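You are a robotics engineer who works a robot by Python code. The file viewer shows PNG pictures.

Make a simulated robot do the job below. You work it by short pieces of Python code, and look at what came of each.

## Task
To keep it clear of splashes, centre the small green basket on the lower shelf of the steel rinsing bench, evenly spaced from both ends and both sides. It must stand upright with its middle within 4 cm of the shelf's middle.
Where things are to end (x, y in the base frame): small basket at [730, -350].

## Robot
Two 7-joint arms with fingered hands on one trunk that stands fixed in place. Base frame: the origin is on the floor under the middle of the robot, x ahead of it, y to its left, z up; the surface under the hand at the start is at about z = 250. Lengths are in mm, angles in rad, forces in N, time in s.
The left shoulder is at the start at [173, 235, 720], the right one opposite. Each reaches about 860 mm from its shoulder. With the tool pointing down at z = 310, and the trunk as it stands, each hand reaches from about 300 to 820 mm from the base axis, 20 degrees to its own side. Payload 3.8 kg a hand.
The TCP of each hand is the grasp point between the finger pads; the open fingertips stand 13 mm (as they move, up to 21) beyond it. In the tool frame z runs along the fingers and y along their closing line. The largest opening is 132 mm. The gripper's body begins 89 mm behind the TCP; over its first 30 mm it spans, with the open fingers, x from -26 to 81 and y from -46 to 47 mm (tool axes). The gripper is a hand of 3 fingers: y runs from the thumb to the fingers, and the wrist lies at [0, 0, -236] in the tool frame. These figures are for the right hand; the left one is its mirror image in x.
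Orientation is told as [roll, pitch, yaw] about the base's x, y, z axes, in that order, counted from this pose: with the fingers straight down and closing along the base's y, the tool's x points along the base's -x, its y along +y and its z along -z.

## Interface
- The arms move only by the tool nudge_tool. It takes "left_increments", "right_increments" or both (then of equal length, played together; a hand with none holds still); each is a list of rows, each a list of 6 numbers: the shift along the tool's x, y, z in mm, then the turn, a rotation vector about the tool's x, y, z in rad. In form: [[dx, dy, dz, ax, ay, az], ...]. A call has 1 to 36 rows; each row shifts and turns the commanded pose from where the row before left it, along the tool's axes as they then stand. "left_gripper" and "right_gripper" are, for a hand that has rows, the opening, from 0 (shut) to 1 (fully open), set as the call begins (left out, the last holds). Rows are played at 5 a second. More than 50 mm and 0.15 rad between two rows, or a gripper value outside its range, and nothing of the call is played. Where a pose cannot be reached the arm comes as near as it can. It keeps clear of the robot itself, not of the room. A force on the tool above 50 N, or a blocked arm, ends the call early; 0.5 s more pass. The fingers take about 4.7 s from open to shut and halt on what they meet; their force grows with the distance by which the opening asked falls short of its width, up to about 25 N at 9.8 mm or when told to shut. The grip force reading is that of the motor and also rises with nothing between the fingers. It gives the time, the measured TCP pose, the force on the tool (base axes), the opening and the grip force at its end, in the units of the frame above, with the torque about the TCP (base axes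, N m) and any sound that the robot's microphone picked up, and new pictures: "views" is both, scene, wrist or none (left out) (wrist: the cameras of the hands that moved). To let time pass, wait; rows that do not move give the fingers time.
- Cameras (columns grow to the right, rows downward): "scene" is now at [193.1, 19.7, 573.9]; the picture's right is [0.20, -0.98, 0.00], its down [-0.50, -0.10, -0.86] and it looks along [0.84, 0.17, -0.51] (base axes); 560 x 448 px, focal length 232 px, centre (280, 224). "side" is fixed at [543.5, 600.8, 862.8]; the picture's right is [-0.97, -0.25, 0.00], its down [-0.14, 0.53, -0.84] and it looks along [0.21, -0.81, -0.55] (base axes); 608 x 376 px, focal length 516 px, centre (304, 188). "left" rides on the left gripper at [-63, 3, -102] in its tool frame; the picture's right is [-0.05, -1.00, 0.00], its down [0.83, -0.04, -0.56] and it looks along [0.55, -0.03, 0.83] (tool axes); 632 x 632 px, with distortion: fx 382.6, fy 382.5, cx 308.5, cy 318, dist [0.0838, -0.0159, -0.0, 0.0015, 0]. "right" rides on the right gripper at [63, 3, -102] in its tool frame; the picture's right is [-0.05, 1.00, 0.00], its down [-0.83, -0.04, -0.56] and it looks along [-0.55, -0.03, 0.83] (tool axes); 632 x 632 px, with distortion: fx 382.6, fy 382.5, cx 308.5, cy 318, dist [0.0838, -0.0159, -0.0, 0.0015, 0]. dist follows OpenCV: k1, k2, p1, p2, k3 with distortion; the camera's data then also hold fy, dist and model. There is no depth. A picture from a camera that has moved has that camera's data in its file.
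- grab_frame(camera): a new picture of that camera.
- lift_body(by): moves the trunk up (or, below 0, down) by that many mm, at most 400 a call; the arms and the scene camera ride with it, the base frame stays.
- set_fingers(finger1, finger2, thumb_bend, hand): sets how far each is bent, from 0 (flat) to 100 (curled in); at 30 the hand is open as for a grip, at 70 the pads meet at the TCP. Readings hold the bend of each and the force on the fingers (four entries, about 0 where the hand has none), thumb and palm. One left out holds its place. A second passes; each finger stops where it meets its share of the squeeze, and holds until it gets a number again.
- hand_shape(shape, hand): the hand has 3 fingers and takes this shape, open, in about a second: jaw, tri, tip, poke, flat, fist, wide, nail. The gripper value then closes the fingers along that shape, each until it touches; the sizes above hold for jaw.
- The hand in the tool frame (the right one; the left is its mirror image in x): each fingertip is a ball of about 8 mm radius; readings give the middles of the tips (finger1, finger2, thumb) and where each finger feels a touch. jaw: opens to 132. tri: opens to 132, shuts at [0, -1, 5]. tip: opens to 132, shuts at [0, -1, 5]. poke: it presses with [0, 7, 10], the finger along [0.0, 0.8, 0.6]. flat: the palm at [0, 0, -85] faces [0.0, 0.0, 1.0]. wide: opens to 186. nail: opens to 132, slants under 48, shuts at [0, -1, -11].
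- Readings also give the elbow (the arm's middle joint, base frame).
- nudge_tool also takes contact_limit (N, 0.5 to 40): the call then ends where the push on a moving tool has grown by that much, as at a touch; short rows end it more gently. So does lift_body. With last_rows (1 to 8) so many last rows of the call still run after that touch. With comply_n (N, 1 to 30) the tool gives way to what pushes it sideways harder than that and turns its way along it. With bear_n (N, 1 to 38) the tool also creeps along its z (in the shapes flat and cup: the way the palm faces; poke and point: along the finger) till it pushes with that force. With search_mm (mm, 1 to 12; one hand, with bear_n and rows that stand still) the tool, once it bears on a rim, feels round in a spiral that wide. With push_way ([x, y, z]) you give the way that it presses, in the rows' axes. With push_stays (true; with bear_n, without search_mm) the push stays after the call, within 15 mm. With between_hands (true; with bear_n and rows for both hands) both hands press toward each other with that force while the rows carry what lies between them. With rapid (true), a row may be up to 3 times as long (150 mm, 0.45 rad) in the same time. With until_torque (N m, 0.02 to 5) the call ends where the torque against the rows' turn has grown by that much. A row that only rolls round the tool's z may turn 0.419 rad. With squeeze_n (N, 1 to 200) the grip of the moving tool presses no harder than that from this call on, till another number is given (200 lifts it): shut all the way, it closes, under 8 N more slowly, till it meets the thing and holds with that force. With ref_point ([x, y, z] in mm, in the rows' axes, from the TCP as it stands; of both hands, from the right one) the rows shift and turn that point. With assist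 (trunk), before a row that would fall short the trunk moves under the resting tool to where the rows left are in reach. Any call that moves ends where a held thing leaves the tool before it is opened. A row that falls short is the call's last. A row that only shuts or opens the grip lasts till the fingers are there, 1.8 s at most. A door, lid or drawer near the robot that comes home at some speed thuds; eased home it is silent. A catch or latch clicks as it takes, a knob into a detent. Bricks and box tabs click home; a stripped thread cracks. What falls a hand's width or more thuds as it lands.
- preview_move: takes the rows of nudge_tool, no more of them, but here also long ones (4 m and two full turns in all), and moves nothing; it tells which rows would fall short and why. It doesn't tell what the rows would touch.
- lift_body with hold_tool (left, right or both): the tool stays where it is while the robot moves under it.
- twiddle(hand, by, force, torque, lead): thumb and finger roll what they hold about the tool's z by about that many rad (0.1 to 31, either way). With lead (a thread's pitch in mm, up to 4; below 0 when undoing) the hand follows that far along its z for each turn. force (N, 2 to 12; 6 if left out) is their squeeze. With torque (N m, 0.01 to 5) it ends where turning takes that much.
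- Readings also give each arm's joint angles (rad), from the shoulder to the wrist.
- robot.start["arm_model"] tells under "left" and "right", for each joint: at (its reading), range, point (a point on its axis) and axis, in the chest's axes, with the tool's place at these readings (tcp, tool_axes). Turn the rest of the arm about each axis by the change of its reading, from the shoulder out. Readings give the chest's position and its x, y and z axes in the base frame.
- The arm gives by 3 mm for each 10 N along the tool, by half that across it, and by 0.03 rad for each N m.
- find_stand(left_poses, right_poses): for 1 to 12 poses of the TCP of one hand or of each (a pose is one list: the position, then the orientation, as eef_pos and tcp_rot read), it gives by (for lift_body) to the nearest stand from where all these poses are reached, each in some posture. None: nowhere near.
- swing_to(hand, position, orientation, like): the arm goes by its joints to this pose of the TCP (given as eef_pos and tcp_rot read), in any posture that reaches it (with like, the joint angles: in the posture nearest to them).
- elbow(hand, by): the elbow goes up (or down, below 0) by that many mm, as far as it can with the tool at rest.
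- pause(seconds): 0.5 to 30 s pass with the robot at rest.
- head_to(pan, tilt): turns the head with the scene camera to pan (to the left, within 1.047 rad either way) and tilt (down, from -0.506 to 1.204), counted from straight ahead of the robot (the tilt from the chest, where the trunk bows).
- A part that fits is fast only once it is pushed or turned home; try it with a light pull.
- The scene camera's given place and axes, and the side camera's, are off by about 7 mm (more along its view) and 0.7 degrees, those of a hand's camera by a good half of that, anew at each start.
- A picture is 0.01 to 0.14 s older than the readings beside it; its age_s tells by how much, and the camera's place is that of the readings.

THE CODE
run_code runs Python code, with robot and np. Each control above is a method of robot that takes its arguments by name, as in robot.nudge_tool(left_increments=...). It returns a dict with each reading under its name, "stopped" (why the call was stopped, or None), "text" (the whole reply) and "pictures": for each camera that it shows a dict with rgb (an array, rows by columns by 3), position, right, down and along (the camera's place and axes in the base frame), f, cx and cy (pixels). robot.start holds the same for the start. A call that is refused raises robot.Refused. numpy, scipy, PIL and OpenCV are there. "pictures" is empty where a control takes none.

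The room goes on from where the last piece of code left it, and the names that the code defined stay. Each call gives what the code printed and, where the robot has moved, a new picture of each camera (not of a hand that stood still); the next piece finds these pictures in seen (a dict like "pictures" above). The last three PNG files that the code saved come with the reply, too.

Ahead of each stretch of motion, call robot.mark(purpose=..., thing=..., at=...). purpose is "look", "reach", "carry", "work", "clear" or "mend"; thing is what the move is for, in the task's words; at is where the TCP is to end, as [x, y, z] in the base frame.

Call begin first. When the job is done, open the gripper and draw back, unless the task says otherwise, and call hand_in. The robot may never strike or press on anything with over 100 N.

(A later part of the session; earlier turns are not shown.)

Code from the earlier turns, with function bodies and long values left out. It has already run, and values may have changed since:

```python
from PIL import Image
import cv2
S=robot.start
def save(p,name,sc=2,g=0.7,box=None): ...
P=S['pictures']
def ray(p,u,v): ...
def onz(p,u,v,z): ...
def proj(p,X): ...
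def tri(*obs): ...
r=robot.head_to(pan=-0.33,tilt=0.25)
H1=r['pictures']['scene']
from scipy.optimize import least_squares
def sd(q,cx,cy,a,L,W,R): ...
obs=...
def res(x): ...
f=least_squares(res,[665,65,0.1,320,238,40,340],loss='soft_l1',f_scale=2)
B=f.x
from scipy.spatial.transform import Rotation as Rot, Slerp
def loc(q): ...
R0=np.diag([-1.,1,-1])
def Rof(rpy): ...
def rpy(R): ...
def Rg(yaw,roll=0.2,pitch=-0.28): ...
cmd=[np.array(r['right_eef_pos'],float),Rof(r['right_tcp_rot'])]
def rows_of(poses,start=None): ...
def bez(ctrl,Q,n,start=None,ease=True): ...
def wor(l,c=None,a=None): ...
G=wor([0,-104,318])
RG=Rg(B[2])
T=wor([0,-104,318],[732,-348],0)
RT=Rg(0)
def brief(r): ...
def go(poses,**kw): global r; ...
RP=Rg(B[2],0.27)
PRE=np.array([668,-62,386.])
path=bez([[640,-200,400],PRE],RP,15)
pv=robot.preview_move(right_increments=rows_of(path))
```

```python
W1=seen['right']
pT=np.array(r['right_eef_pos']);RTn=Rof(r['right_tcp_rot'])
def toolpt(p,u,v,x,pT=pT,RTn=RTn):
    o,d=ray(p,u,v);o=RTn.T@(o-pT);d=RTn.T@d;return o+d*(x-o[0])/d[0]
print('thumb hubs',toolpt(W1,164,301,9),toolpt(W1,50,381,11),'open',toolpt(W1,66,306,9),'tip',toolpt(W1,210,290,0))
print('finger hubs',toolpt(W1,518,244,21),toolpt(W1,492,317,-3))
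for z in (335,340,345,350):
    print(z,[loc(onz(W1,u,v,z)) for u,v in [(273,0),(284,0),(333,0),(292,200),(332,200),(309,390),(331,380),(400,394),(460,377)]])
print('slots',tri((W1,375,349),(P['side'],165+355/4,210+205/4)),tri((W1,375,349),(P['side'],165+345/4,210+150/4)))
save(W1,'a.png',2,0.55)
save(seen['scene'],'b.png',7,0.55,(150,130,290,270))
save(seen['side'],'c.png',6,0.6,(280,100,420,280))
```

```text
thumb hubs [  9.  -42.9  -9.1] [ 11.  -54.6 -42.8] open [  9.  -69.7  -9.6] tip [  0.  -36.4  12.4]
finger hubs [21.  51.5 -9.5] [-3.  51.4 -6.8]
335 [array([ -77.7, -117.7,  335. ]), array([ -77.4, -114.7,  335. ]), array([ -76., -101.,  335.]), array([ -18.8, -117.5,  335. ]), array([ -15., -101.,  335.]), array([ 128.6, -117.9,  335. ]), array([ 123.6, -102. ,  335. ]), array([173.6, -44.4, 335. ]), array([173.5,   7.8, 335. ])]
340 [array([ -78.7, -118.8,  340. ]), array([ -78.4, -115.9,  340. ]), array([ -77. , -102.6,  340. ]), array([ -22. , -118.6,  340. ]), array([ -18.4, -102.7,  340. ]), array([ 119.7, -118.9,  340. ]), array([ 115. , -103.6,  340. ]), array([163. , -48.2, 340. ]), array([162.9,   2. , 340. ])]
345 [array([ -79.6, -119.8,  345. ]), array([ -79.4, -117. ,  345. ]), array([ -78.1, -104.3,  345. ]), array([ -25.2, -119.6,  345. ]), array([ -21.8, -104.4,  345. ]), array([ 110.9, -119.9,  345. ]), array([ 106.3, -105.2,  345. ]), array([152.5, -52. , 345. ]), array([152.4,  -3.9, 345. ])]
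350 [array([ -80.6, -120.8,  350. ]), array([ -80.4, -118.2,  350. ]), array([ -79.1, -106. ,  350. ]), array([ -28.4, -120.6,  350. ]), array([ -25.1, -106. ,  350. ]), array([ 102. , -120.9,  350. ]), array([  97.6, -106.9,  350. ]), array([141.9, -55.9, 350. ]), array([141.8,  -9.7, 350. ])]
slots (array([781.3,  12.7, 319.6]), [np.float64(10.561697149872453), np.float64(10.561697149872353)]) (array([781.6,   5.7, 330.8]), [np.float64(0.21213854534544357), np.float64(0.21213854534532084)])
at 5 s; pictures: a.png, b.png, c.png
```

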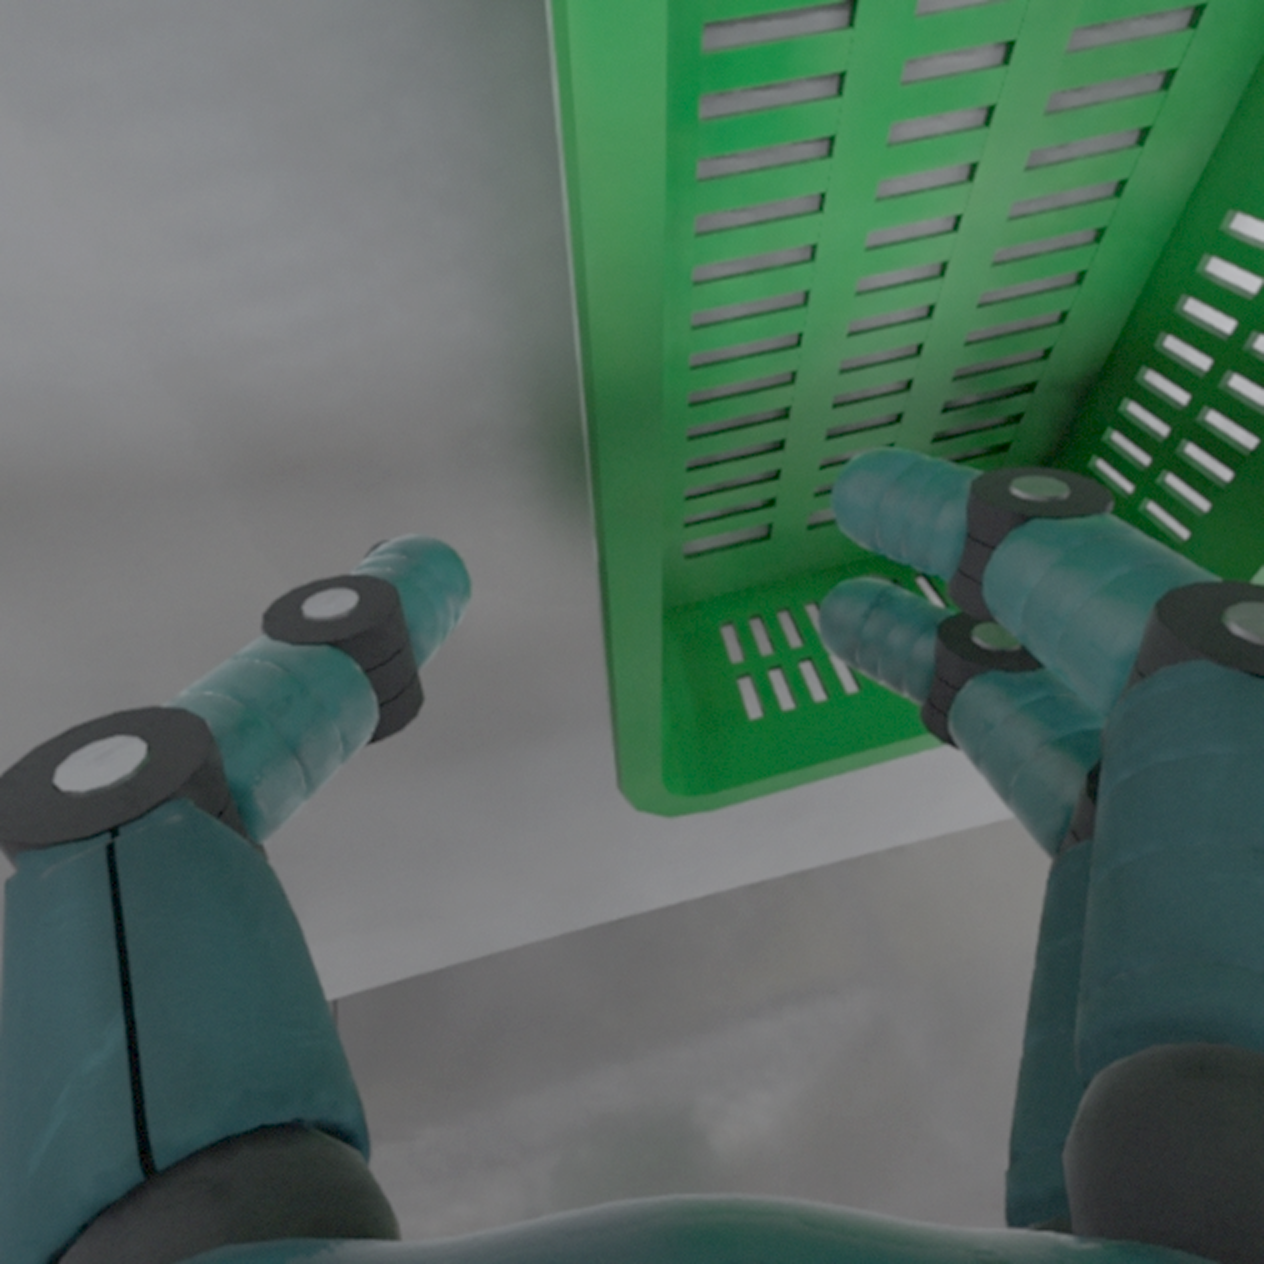

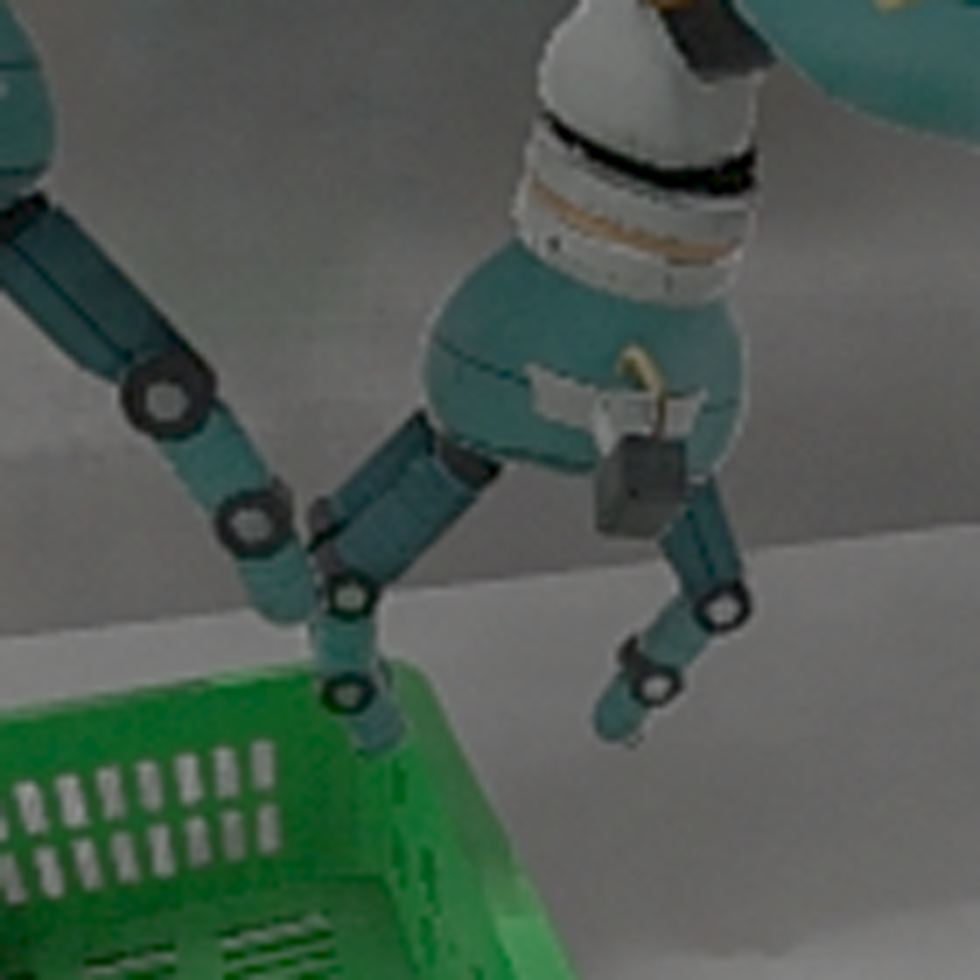

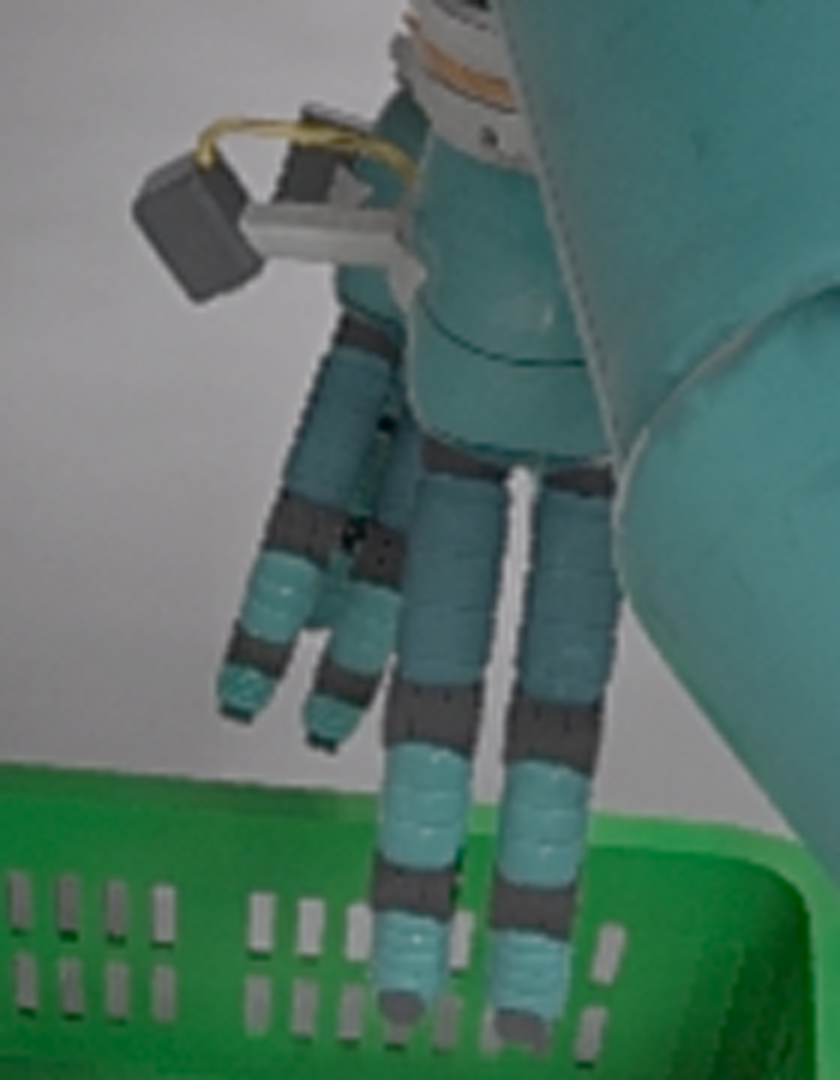

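```python
RG=Rg(B[2],0.42,-0.36);G=wor([0,-103,317])-5*RG[:,2]
RT=Rg(0,0.42,-0.36);T=wor([0,-103,317],[730,-349],0)-5*RT[:,2]
print(G,T)
pv=robot.preview_move(right_increments=rows_of([(G,RG),(G+[0,0,35],RG),(T+[0,0,35],RT),(T,RT),(T+[-35,-20,80],RT)]))
print(pv['text'])
if 'every row is in reach' in pv['text']:
    robot.mark(purpose="reach",thing="small green basket",at=[float(x) for x in G.round()])
    go(bez([G],RG,7))
    if not r['stopped'] and np.linalg.norm(r['right_force'])<4:
        go([tuple(cmd)]*3,right_gripper=0.0)
```

```text
[677.6 -41.4 321.3] [ 728.2 -453.9  321.3]
every row is in reach
right fingertips at the last pose, as now bent (base frame): [[684.0, -437.0, 409.0], [707.0, -441.0, 417.0], [695.0, -509.0, 383.0]]
stopped None
time 6.4
right_eef_pos [677.1, -40.9, 321.1]
right_tcp_rot [0.446, -0.323, -0.045]
right_force [0.2, 0.2, -0.2]
right_ft_torque [0.02, 0.0, 0.0]
right_opening 58.7
right_grasp_force 0.1
right_bend [52.0, 52.0, 52.0]
right_finger forces [0.0, 0.0, 0.0, 0.1, 0.0, 0.0]
right_fingertips [[12.1, 36.3, 4.9], [-11.9, 37.1, 5.4], [0.1, -39.5, 4.2]]
right_elbow [394.7, -352.2, 515.1]
right_joint angles [1.491, 0.745, -0.702, 1.541, -2.215, 1.119, 2.407]
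left_eef_pos [596.4, 65.6, 460.1]
left_elbow [473.3, 331.9, 639.7]
left_force [0.5, 0.5, -0.6]
chest position [126.3, 0.6, 730.2]
right joints allow a turn about the tool's z of: [1.222, -6.283]
stopped None
time 9.9
right_eef_pos [677.1, -41.0, 321.0]
right_tcp_rot [0.448, -0.327, -0.043]
right_force [-0.5, 1.4, 0.7]
right_ft_torque [0.07, 0.01, 0.1]
right_opening 3.3
right_grasp_force 22.4
right_bend [71.0, 70.0, 69.0]
right_finger forces [8.4, 9.8, 0.0, 0.0, 18.5, 0.0]
right_fingertips [[12.0, 6.3, 4.2], [-12.4, 9.2, 4.8], [0.0, -8.6, 2.4]]
right_elbow [394.7, -352.2, 515.1]
right_joint angles [1.491, 0.745, -0.702, 1.541, -2.213, 1.117, 2.405]
left_eef_pos [596.4, 65.6, 460.1]
left_elbow [473.3, 331.9, 639.7]
left_force [0.1, -0.6, -0.6]
chest position [126.4, 0.6, 730.2]
left_mean force: [0.08, 0.19, 0.11]
right_mean force: [0.06, 0.03, -0.21]
right_touch: [[10.3, 0.7, 3.3], [-12.3, 3.5, 2.6], [0.0, -4.9, -0.5]]
right joints allow a turn about the tool's z of: [1.222, -6.283]
at 10 s; pictures: scene, right, side
```

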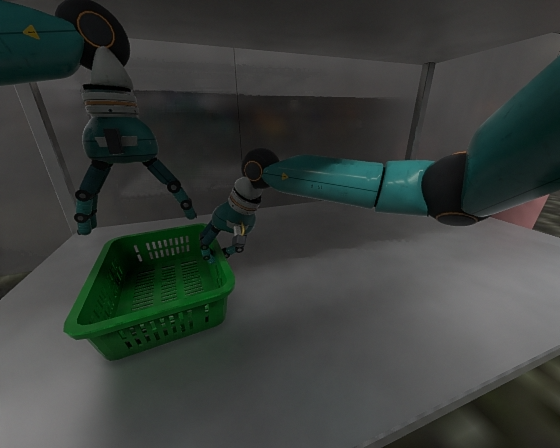

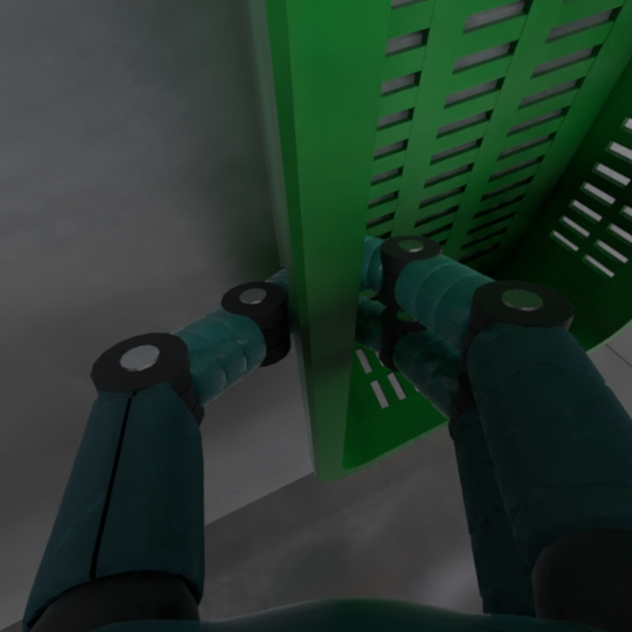

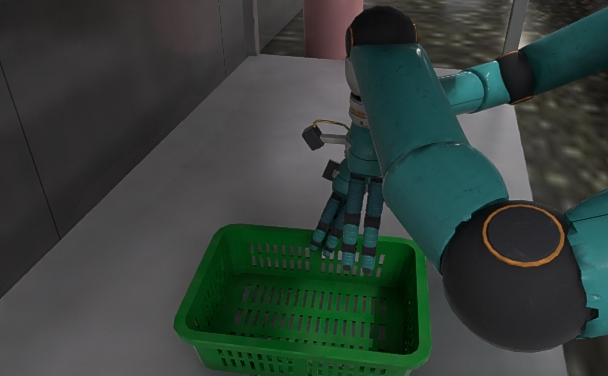

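```python
W2=seen['right'];SD2=seen['side'];SC2=seen['scene']
robot.mark(purpose="carry",thing="small green basket",at=[float(x) for x in T.round()])
go(bez([G+[0,0,22],G+[2,-10,35]],RG,5))
save(seen['scene'],'b.png',5,0.55,(50,170,290,380))
save(seen['side'],'c.png',4,0.6,(160,170,450,376))
```

```text
stopped None
time 11.3
right_eef_pos [680.8, -52.3, 358.0]
right_tcp_rot [0.442, -0.326, -0.044]
right_force [-0.8, 0.3, -2.0]
right_ft_torque [-0.14, -0.01, 0.01]
right_opening 1.8
right_grasp_force 24.7
right_bend [71.0, 69.0, 69.0]
right_finger forces [10.3, 12.4, 0.1, 0.0, 22.4, 0.0]
right_fingertips [[12.0, 6.3, 4.2], [-11.7, 8.7, 6.0], [0.4, -7.7, 3.5]]
right_elbow [400.1, -363.0, 528.2]
right_joint angles [1.52, 0.791, -0.667, 1.604, -2.173, 1.192, 2.423]
left_eef_pos [596.4, 65.6, 460.1]
left_elbow [473.3, 331.9, 639.7]
left_force [0.8, -0.5, 0.6]
chest position [126.4, 0.6, 730.2]
right_touch: [[11.9, 1.2, 1.3], [-11.7, 3.5, 3.4], [1.1, -2.8, 4.7]]
right joints allow a turn about the tool's z of: [1.222, -5.76]
at 11 s; pictures: scene, right, side, b.png, c.png
```

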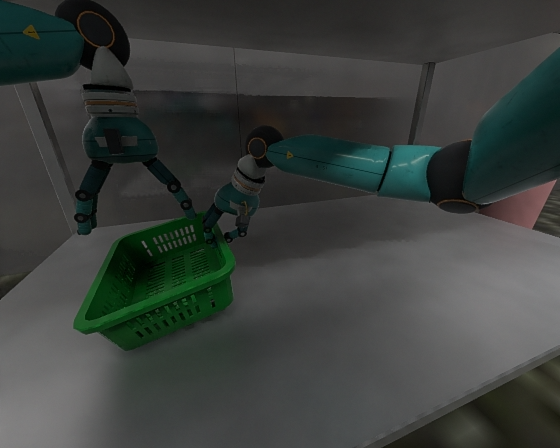

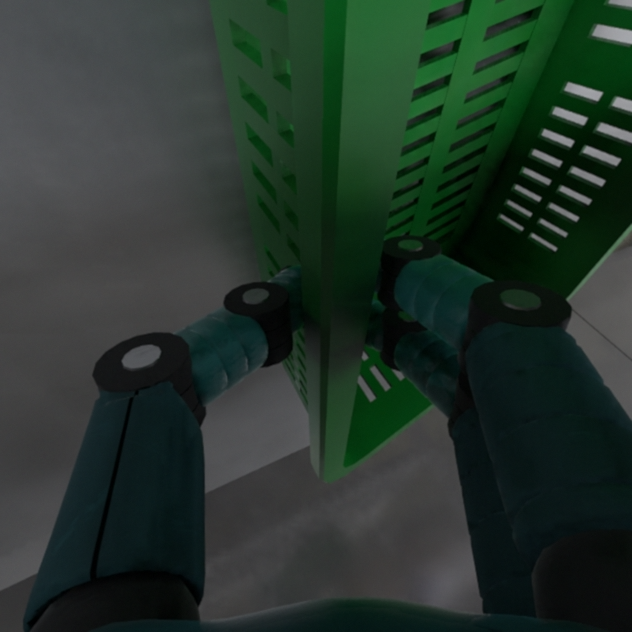

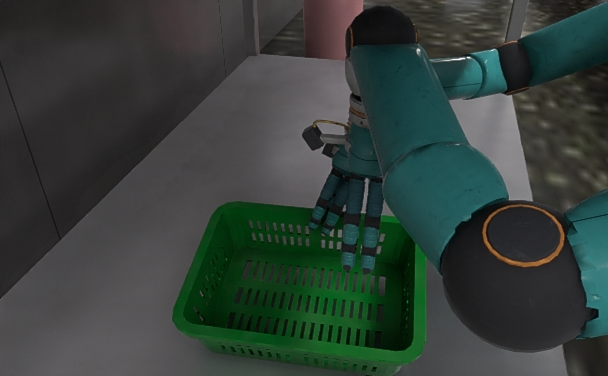

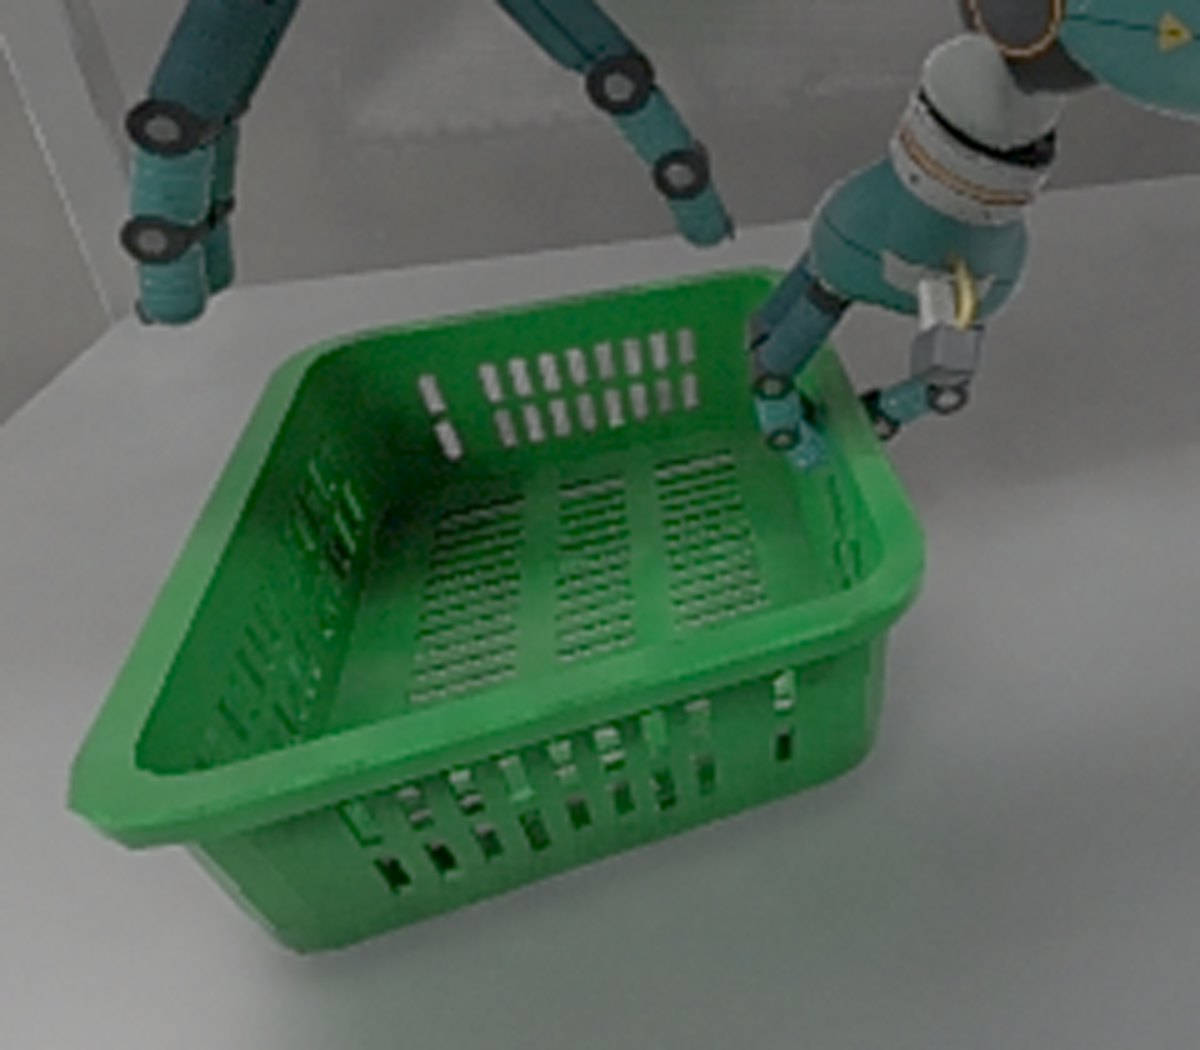

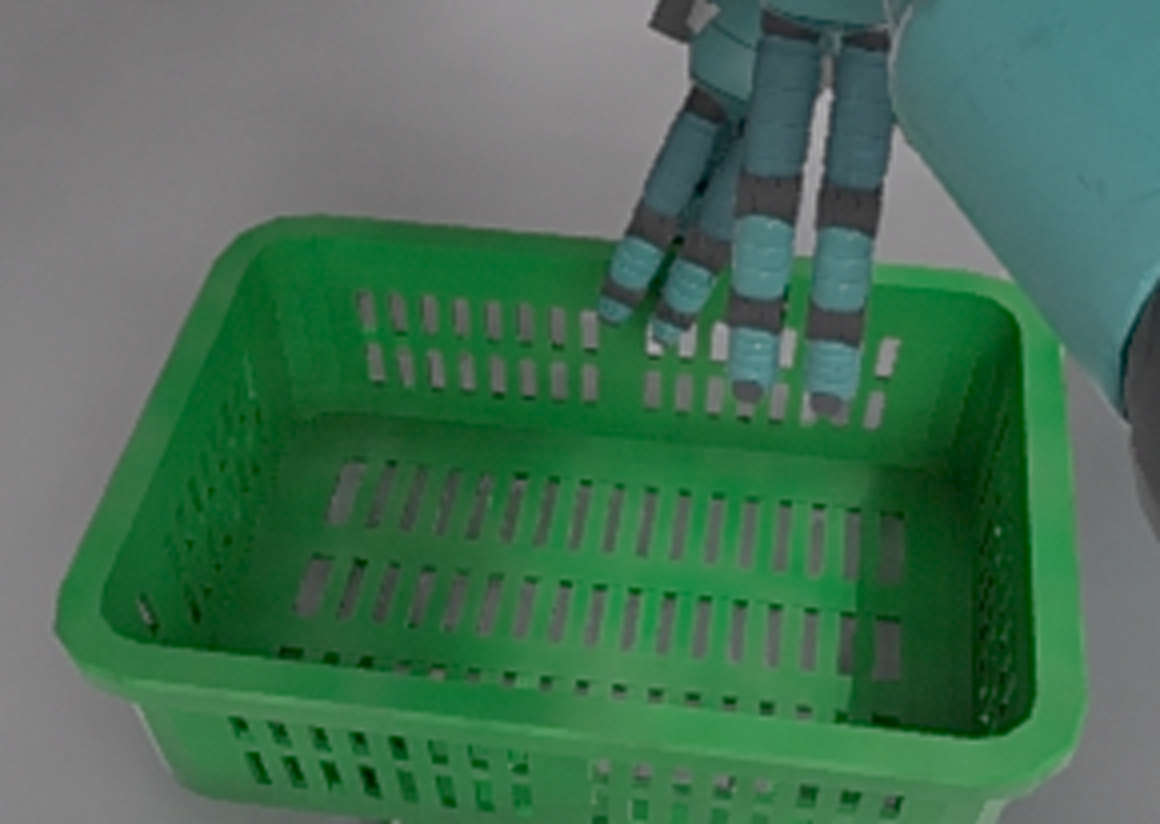

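```python
save(seen['scene'],'b.png',5,0.55,(50,170,290,380))
save(seen['side'],'c.png',4,0.6,(160,170,450,376))
g=robot.grab_frame(camera='left')
print(g.keys())
L3=g['pictures']['left']
save(L3,'a.png',2,0.7)
print(g['text'])
```

```text
dict_keys(['stopped', 'text', 'taken', 'pictures'])
taken
at 11 s; pictures: b.png, c.png, a.png
```

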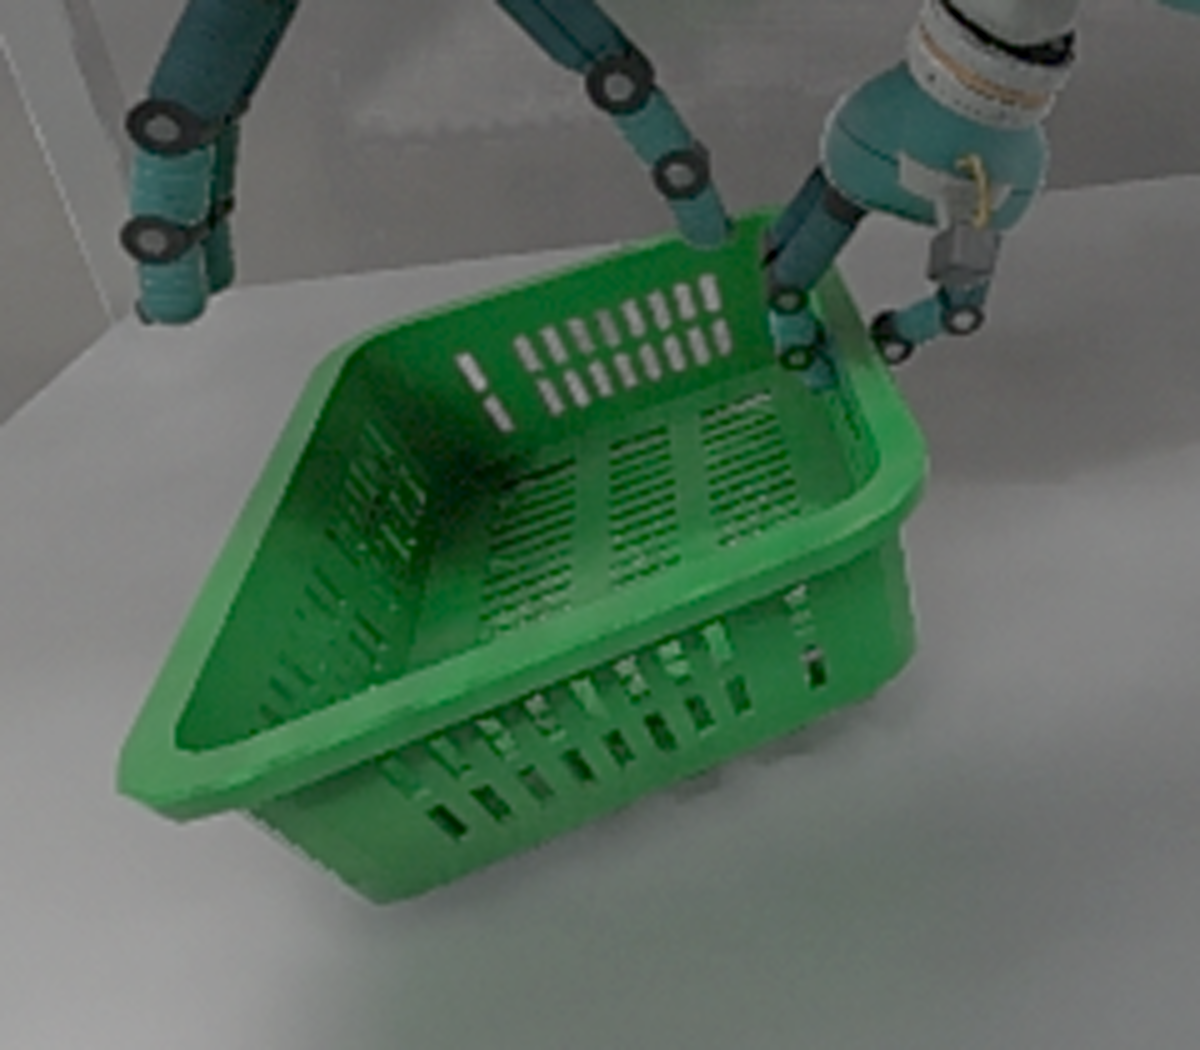

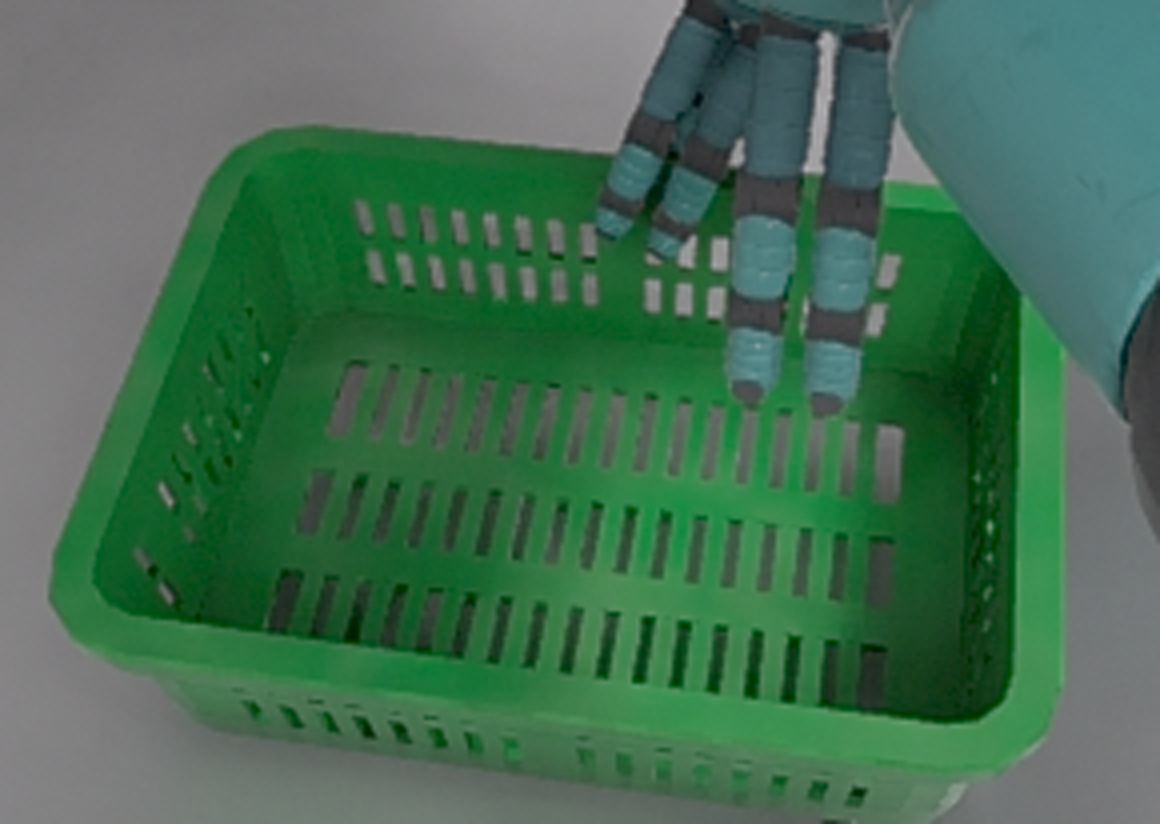

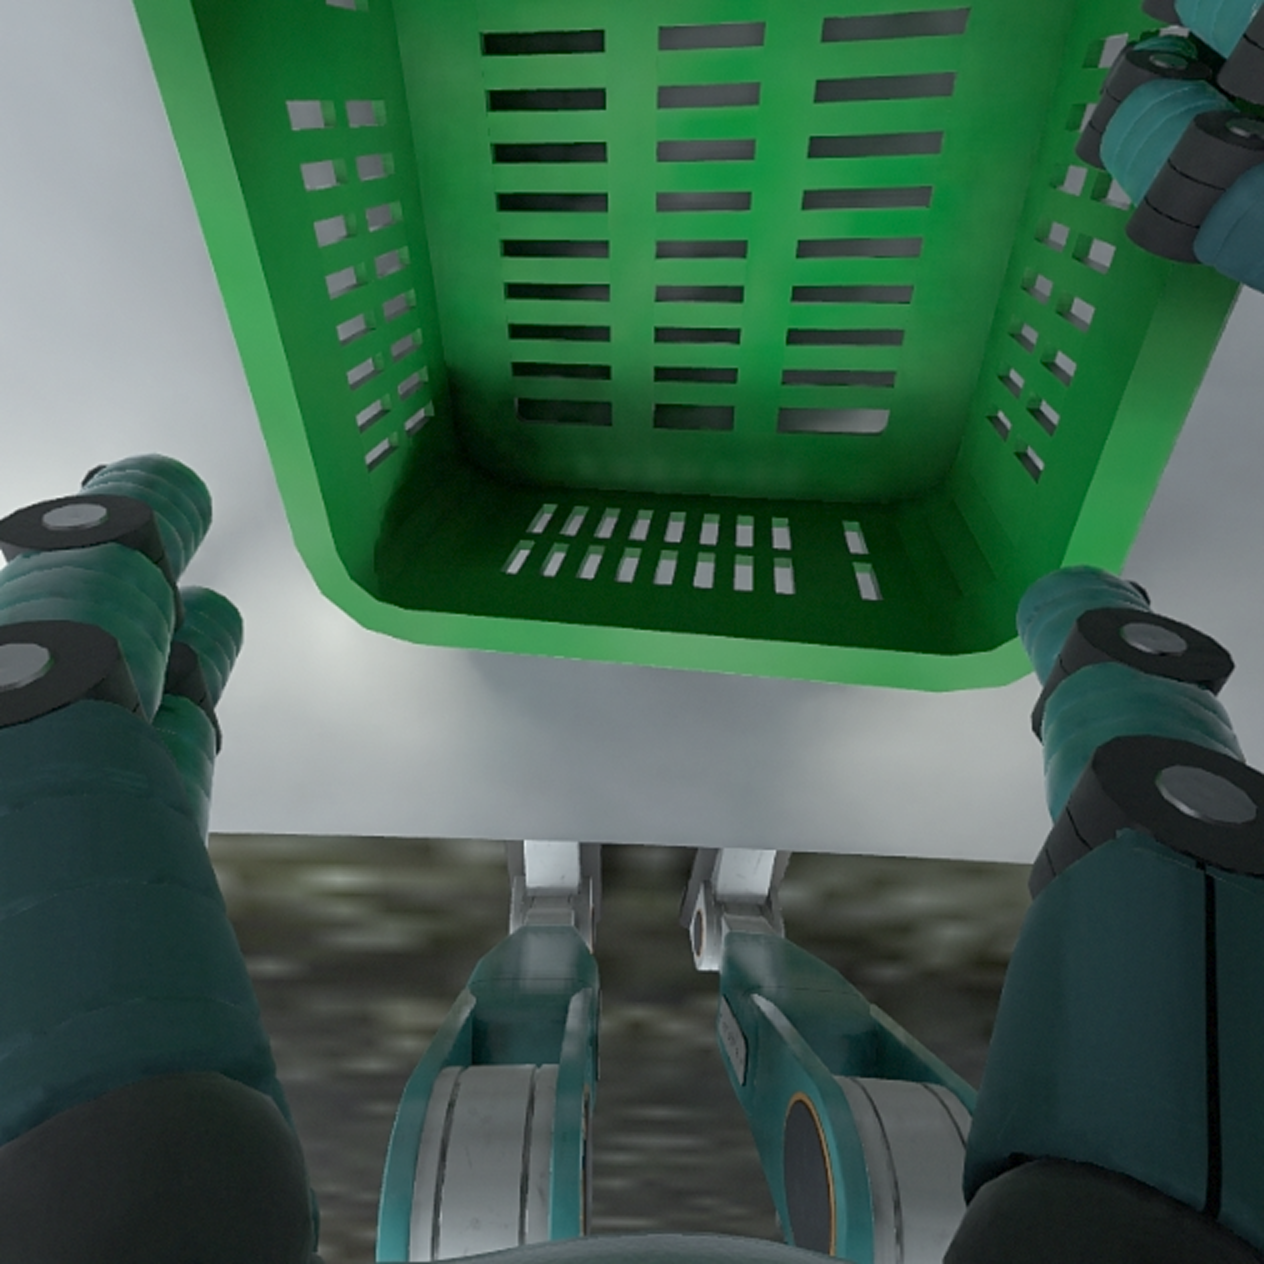

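```python
ss=lambda t:(lambda u:3*u*u-2*u**3)(min(max(t,0),1))
p0=cmd[0].copy();p1=T+[0,0,70];n=22;path=[]
for i in range(1,n+1):
    t=i/n;a=ss(t);b=ss(i/6)
    p=p0+(p1-p0)*a;p[2]=p0[2]+(p1[2]-p0[2])*b
    path.append((p,Rg(B[2]*(1-a)-0.005*a,0.42+0.15*b,-0.36)))
pv=robot.preview_move(right_increments=rows_of(path+[(T,RT)]));print(pv['text'])
if 'every row is in reach' in pv['text']:
    go(path)
```

```text
every row is in reach
right fingertips at the last pose, as now bent (base frame): [[719.0, -446.0, 317.0], [742.0, -446.0, 324.0], [730.0, -461.0, 316.0]]
stopped None
time 16.0
right_eef_pos [729.0, -454.9, 391.1]
right_tcp_rot [0.602, -0.301, -0.2]
right_force [0.1, 0.3, -3.4]
right_ft_torque [-0.29, 0.06, 0.0]
right_opening 1.7
right_grasp_force 25.1
right_bend [70.0, 69.0, 69.0]
right_finger forces [13.9, 15.4, 0.0, 0.1, 29.2, 0.0]
right_fingertips [[12.4, 7.5, 6.1], [-11.7, 8.7, 6.0], [0.4, -7.7, 3.5]]
right_elbow [369.7, -468.0, 608.8]
right_joint angles [1.456, 1.175, -0.26, 0.728, -1.45, 1.335, 1.306]
left_eef_pos [596.5, 65.5, 460.0]
left_elbow [473.3, 331.9, 639.7]
left_force [0.6, -0.9, -0.3]
chest position [126.5, 0.5, 730.1]
right_touch: [[11.1, 3.3, 1.6], [-11.9, 5.9, 3.4], [3.0, -4.8, 7.5]]
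right joints allow a turn about the tool's z of: [1.571, -4.189]
at 16 s; pictures: scene, right, side
```

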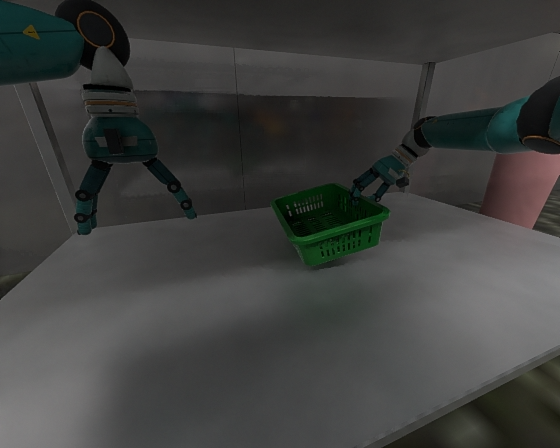

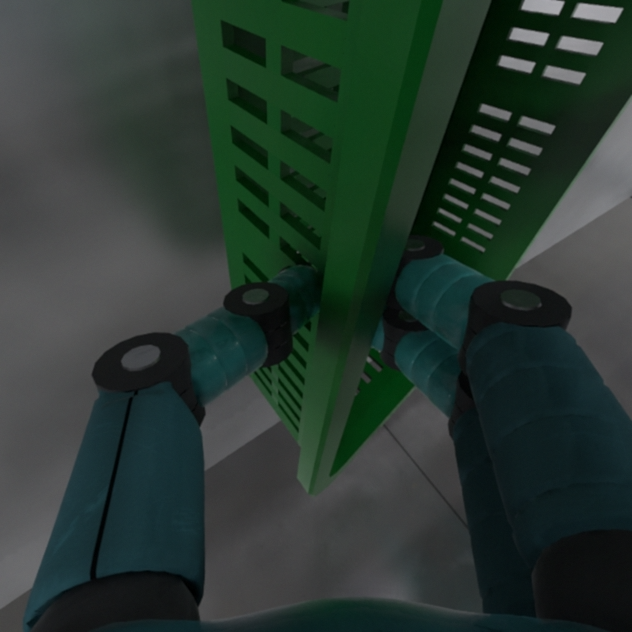

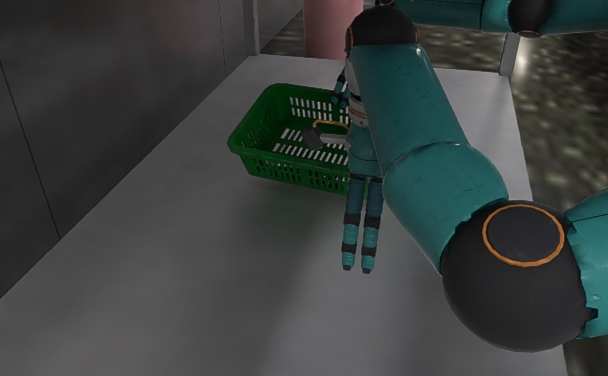

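```python
go(bez([T+[1,0,0]],RT,10),contact_limit=8)
```

```text
stopped None
time 19.4
right_eef_pos [728.5, -454.7, 323.1]
right_tcp_rot [0.461, -0.33, -0.159]
right_force [-0.1, -0.8, 2.2]
right_ft_torque [0.24, -0.03, -0.03]
right_opening 3.1
right_grasp_force 25.2
right_bend [72.0, 71.0, 69.0]
right_finger forces [12.9, 11.3, 0.1, 0.1, 29.3, 0.0]
right_fingertips [[11.6, 5.1, 2.2], [-11.8, 5.6, 4.7], [0.0, -10.6, 3.6]]
right_elbow [367.8, -457.1, 583.4]
right_joint angles [1.422, 1.108, -0.335, 0.717, -1.545, 1.178, 1.278]
left_eef_pos [596.3, 65.7, 460.2]
left_elbow [473.3, 331.9, 639.7]
left_force [-0.4, 0.9, -0.1]
chest position [126.2, 0.6, 730.2]
right_touch: [[11.2, 0.1, 1.4], [-12.3, 1.0, 2.1], [-1.2, -9.5, -4.0]]
right joints allow a turn about the tool's z of: [1.745, -4.189]
at 19 s; pictures: scene, right, side
```

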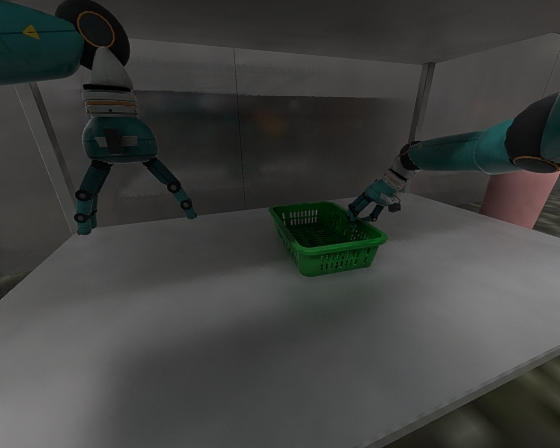

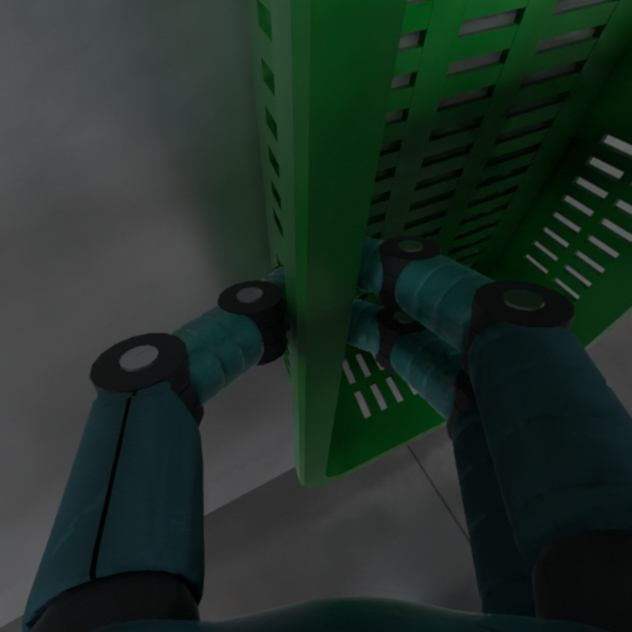

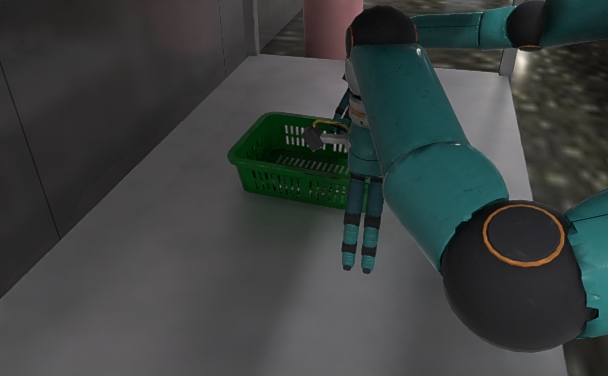

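```python
def outline(c,a,L=326,W=240,R=33,z=340):
    pts=[]
    for k,(sx,sy) in enumerate([(1,1),(-1,1),(-1,-1),(1,-1)]):
        for t in np.linspace(0,np.pi/2,6)+k*np.pi/2:
            pts.append(wor([sx*(L/2-R)+R*np.cos(t),sy*(W/2-R)+R*np.sin(t),z],c,a))
    return np.array(pts)
def over(p,name,sc,box,c,a):
    im=p['rgb'][box[1]:box[3],box[0]:box[2]];im=(255*(im/255.)**0.6).astype(np.uint8)
    im=cv2.resize(im,None,fx=sc,fy=sc,interpolation=cv2.INTER_CUBIC)
    for o,col in [(outline(c,a),(255,0,0)),(outline(c,a,282,196,22,250),(255,255,0))]:
        cv2.polylines(im,[((proj(p,o)-box[:2])*sc).astype(np.int32)],True,col,1)
    Image.fromarray(im).save(name)
over(seen['scene'],'a.png',7,(255,165,415,290),[730,-350],0)
over(seen['side'],'b.png',6,(215,90,400,225),[730,-350],0)
print([onz(seen['right'],u,v,340) for u,v in [(407,0),(327,470),(400,447),(440,425)]])
```

```text
[array([ 652.7, -447.8,  340. ]), array([ 859.9, -461.8,  340. ]), array([ 898.4, -407.4,  340. ]), array([ 895.6, -375.9,  340. ])]
at 19 s; pictures: a.png, b.png
```

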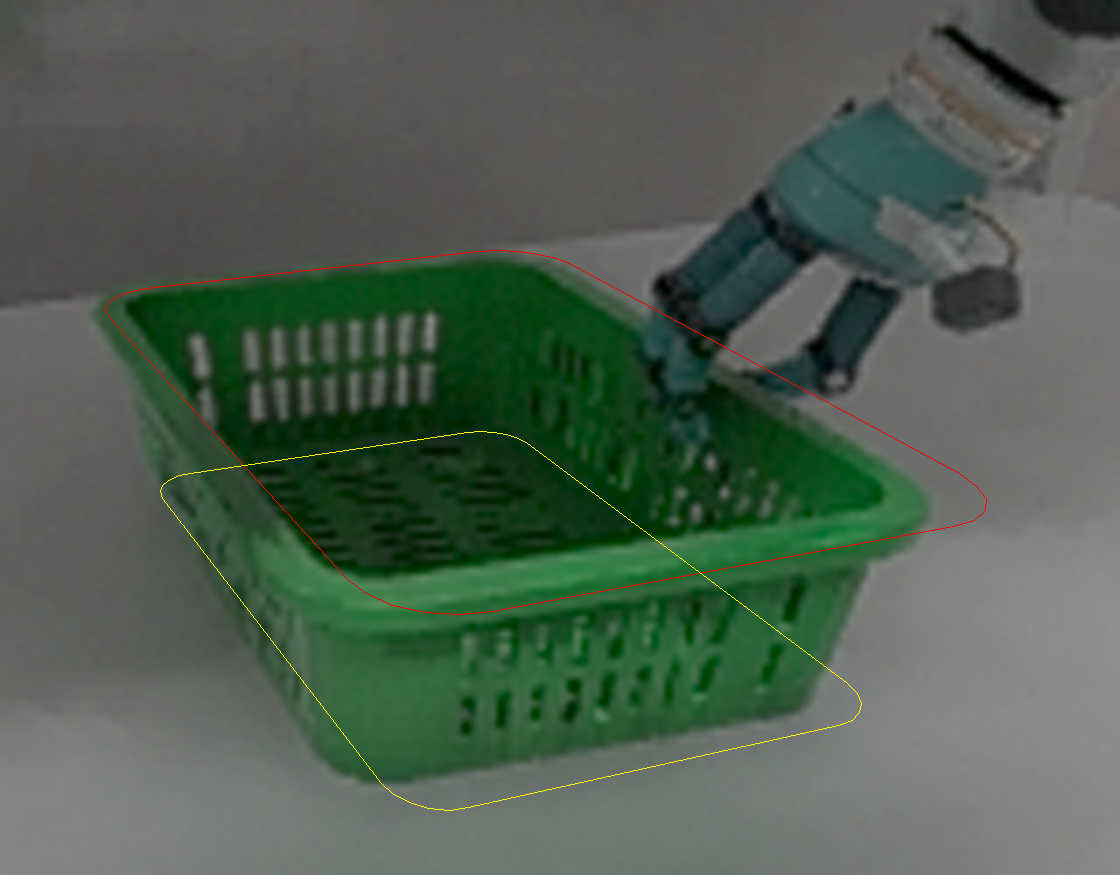

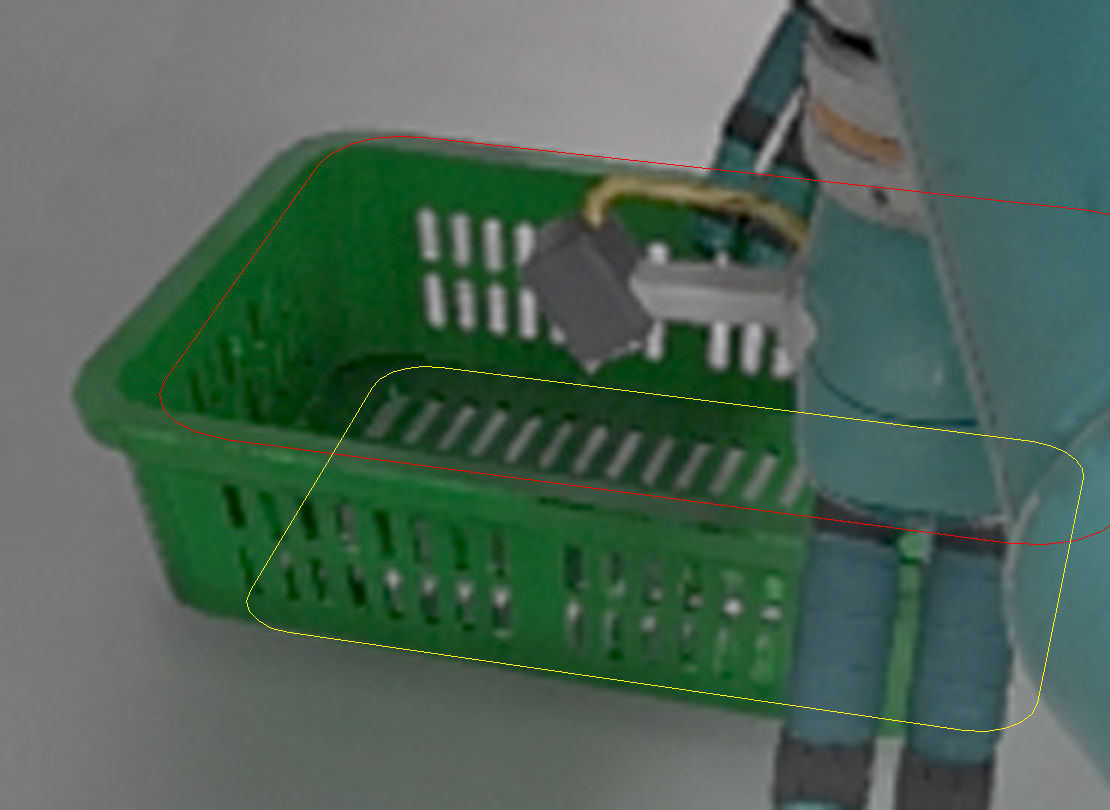

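```python
END=np.array([600,-510,440.])
path=bez([cmd[0]+[-15,-15,75],cmd[0]+[-35,-35,119],END],Rg(0,0.25,-0.2),12)
pv=robot.preview_move(right_increments=rows_of(path));print(pv['text'])
robot.mark(purpose="clear",thing="small green basket",at=[float(x) for x in END])
go([tuple(cmd)],right_gripper=0.5)
if r['right_opening']>45 and not r['stopped'] and 'every row is in reach' in pv['text']:
    go(path)
```

```text
every row is in reach
right fingertips at the last pose, as now bent (base frame): [[590.0, -505.0, 436.0], [613.0, -505.0, 440.0], [602.0, -521.0, 434.0]]
stopped None
time 21.0
right_eef_pos [728.8, -455.0, 322.1]
right_tcp_rot [0.449, -0.327, -0.156]
right_force [-0.2, -0.6, 0.4]
right_ft_torque [-0.02, 0.0, 0.04]
right_opening 64.9
right_grasp_force 0.0
right_bend [50.0, 50.0, 50.0]
right_finger forces [0.0, 0.0, 0.1, 0.1, 0.0, 0.1]
right_fingertips [[12.5, 40.5, 4.7], [-12.0, 41.3, 5.5], [-0.3, -42.3, 4.1]]
right_elbow [367.8, -457.1, 583.4]
right_joint angles [1.421, 1.11, -0.342, 0.726, -1.555, 1.175, 1.288]
left_eef_pos [596.4, 65.6, 460.2]
left_elbow [473.3, 331.9, 639.7]
left_force [0.3, 0.6, -0.5]
chest position [126.3, 0.6, 730.2]
left_mean force: [0.04, -0.02, 0.1]
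right_mean force: [0.16, -0.11, 0.78]
right joints allow a turn about the tool's z of: [1.745, -4.189]
stopped None
time 23.8
right_eef_pos [598.2, -511.0, 441.2]
right_tcp_rot [0.255, -0.193, -0.055]
right_force [-0.4, 0.4, -0.1]
right_ft_torque [-0.02, 0.0, 0.03]
right_opening 65.0
right_grasp_force 0.0
right_bend [50.0, 50.0, 50.0]
right_finger forces [0.0, 0.0, 0.0, 0.1, 0.0, 0.0]
right_fingertips [[12.5, 40.5, 4.7], [-12.0, 41.3, 5.5], [-0.3, -42.3, 4.1]]
right_elbow [254.4, -548.2, 694.5]
right_joint angles [0.845, 1.63, -0.08, 1.382, -1.346, 1.272, 1.588]
left_eef_pos [596.4, 65.7, 460.1]
left_elbow [473.3, 331.9, 639.7]
left_force [0.2, 0.7, -0.2]
chest position [126.3, 0.6, 730.4]
right joints allow a turn about the tool's z of: [1.396, -4.538]
at 24 s; pictures: scene, right, side
```

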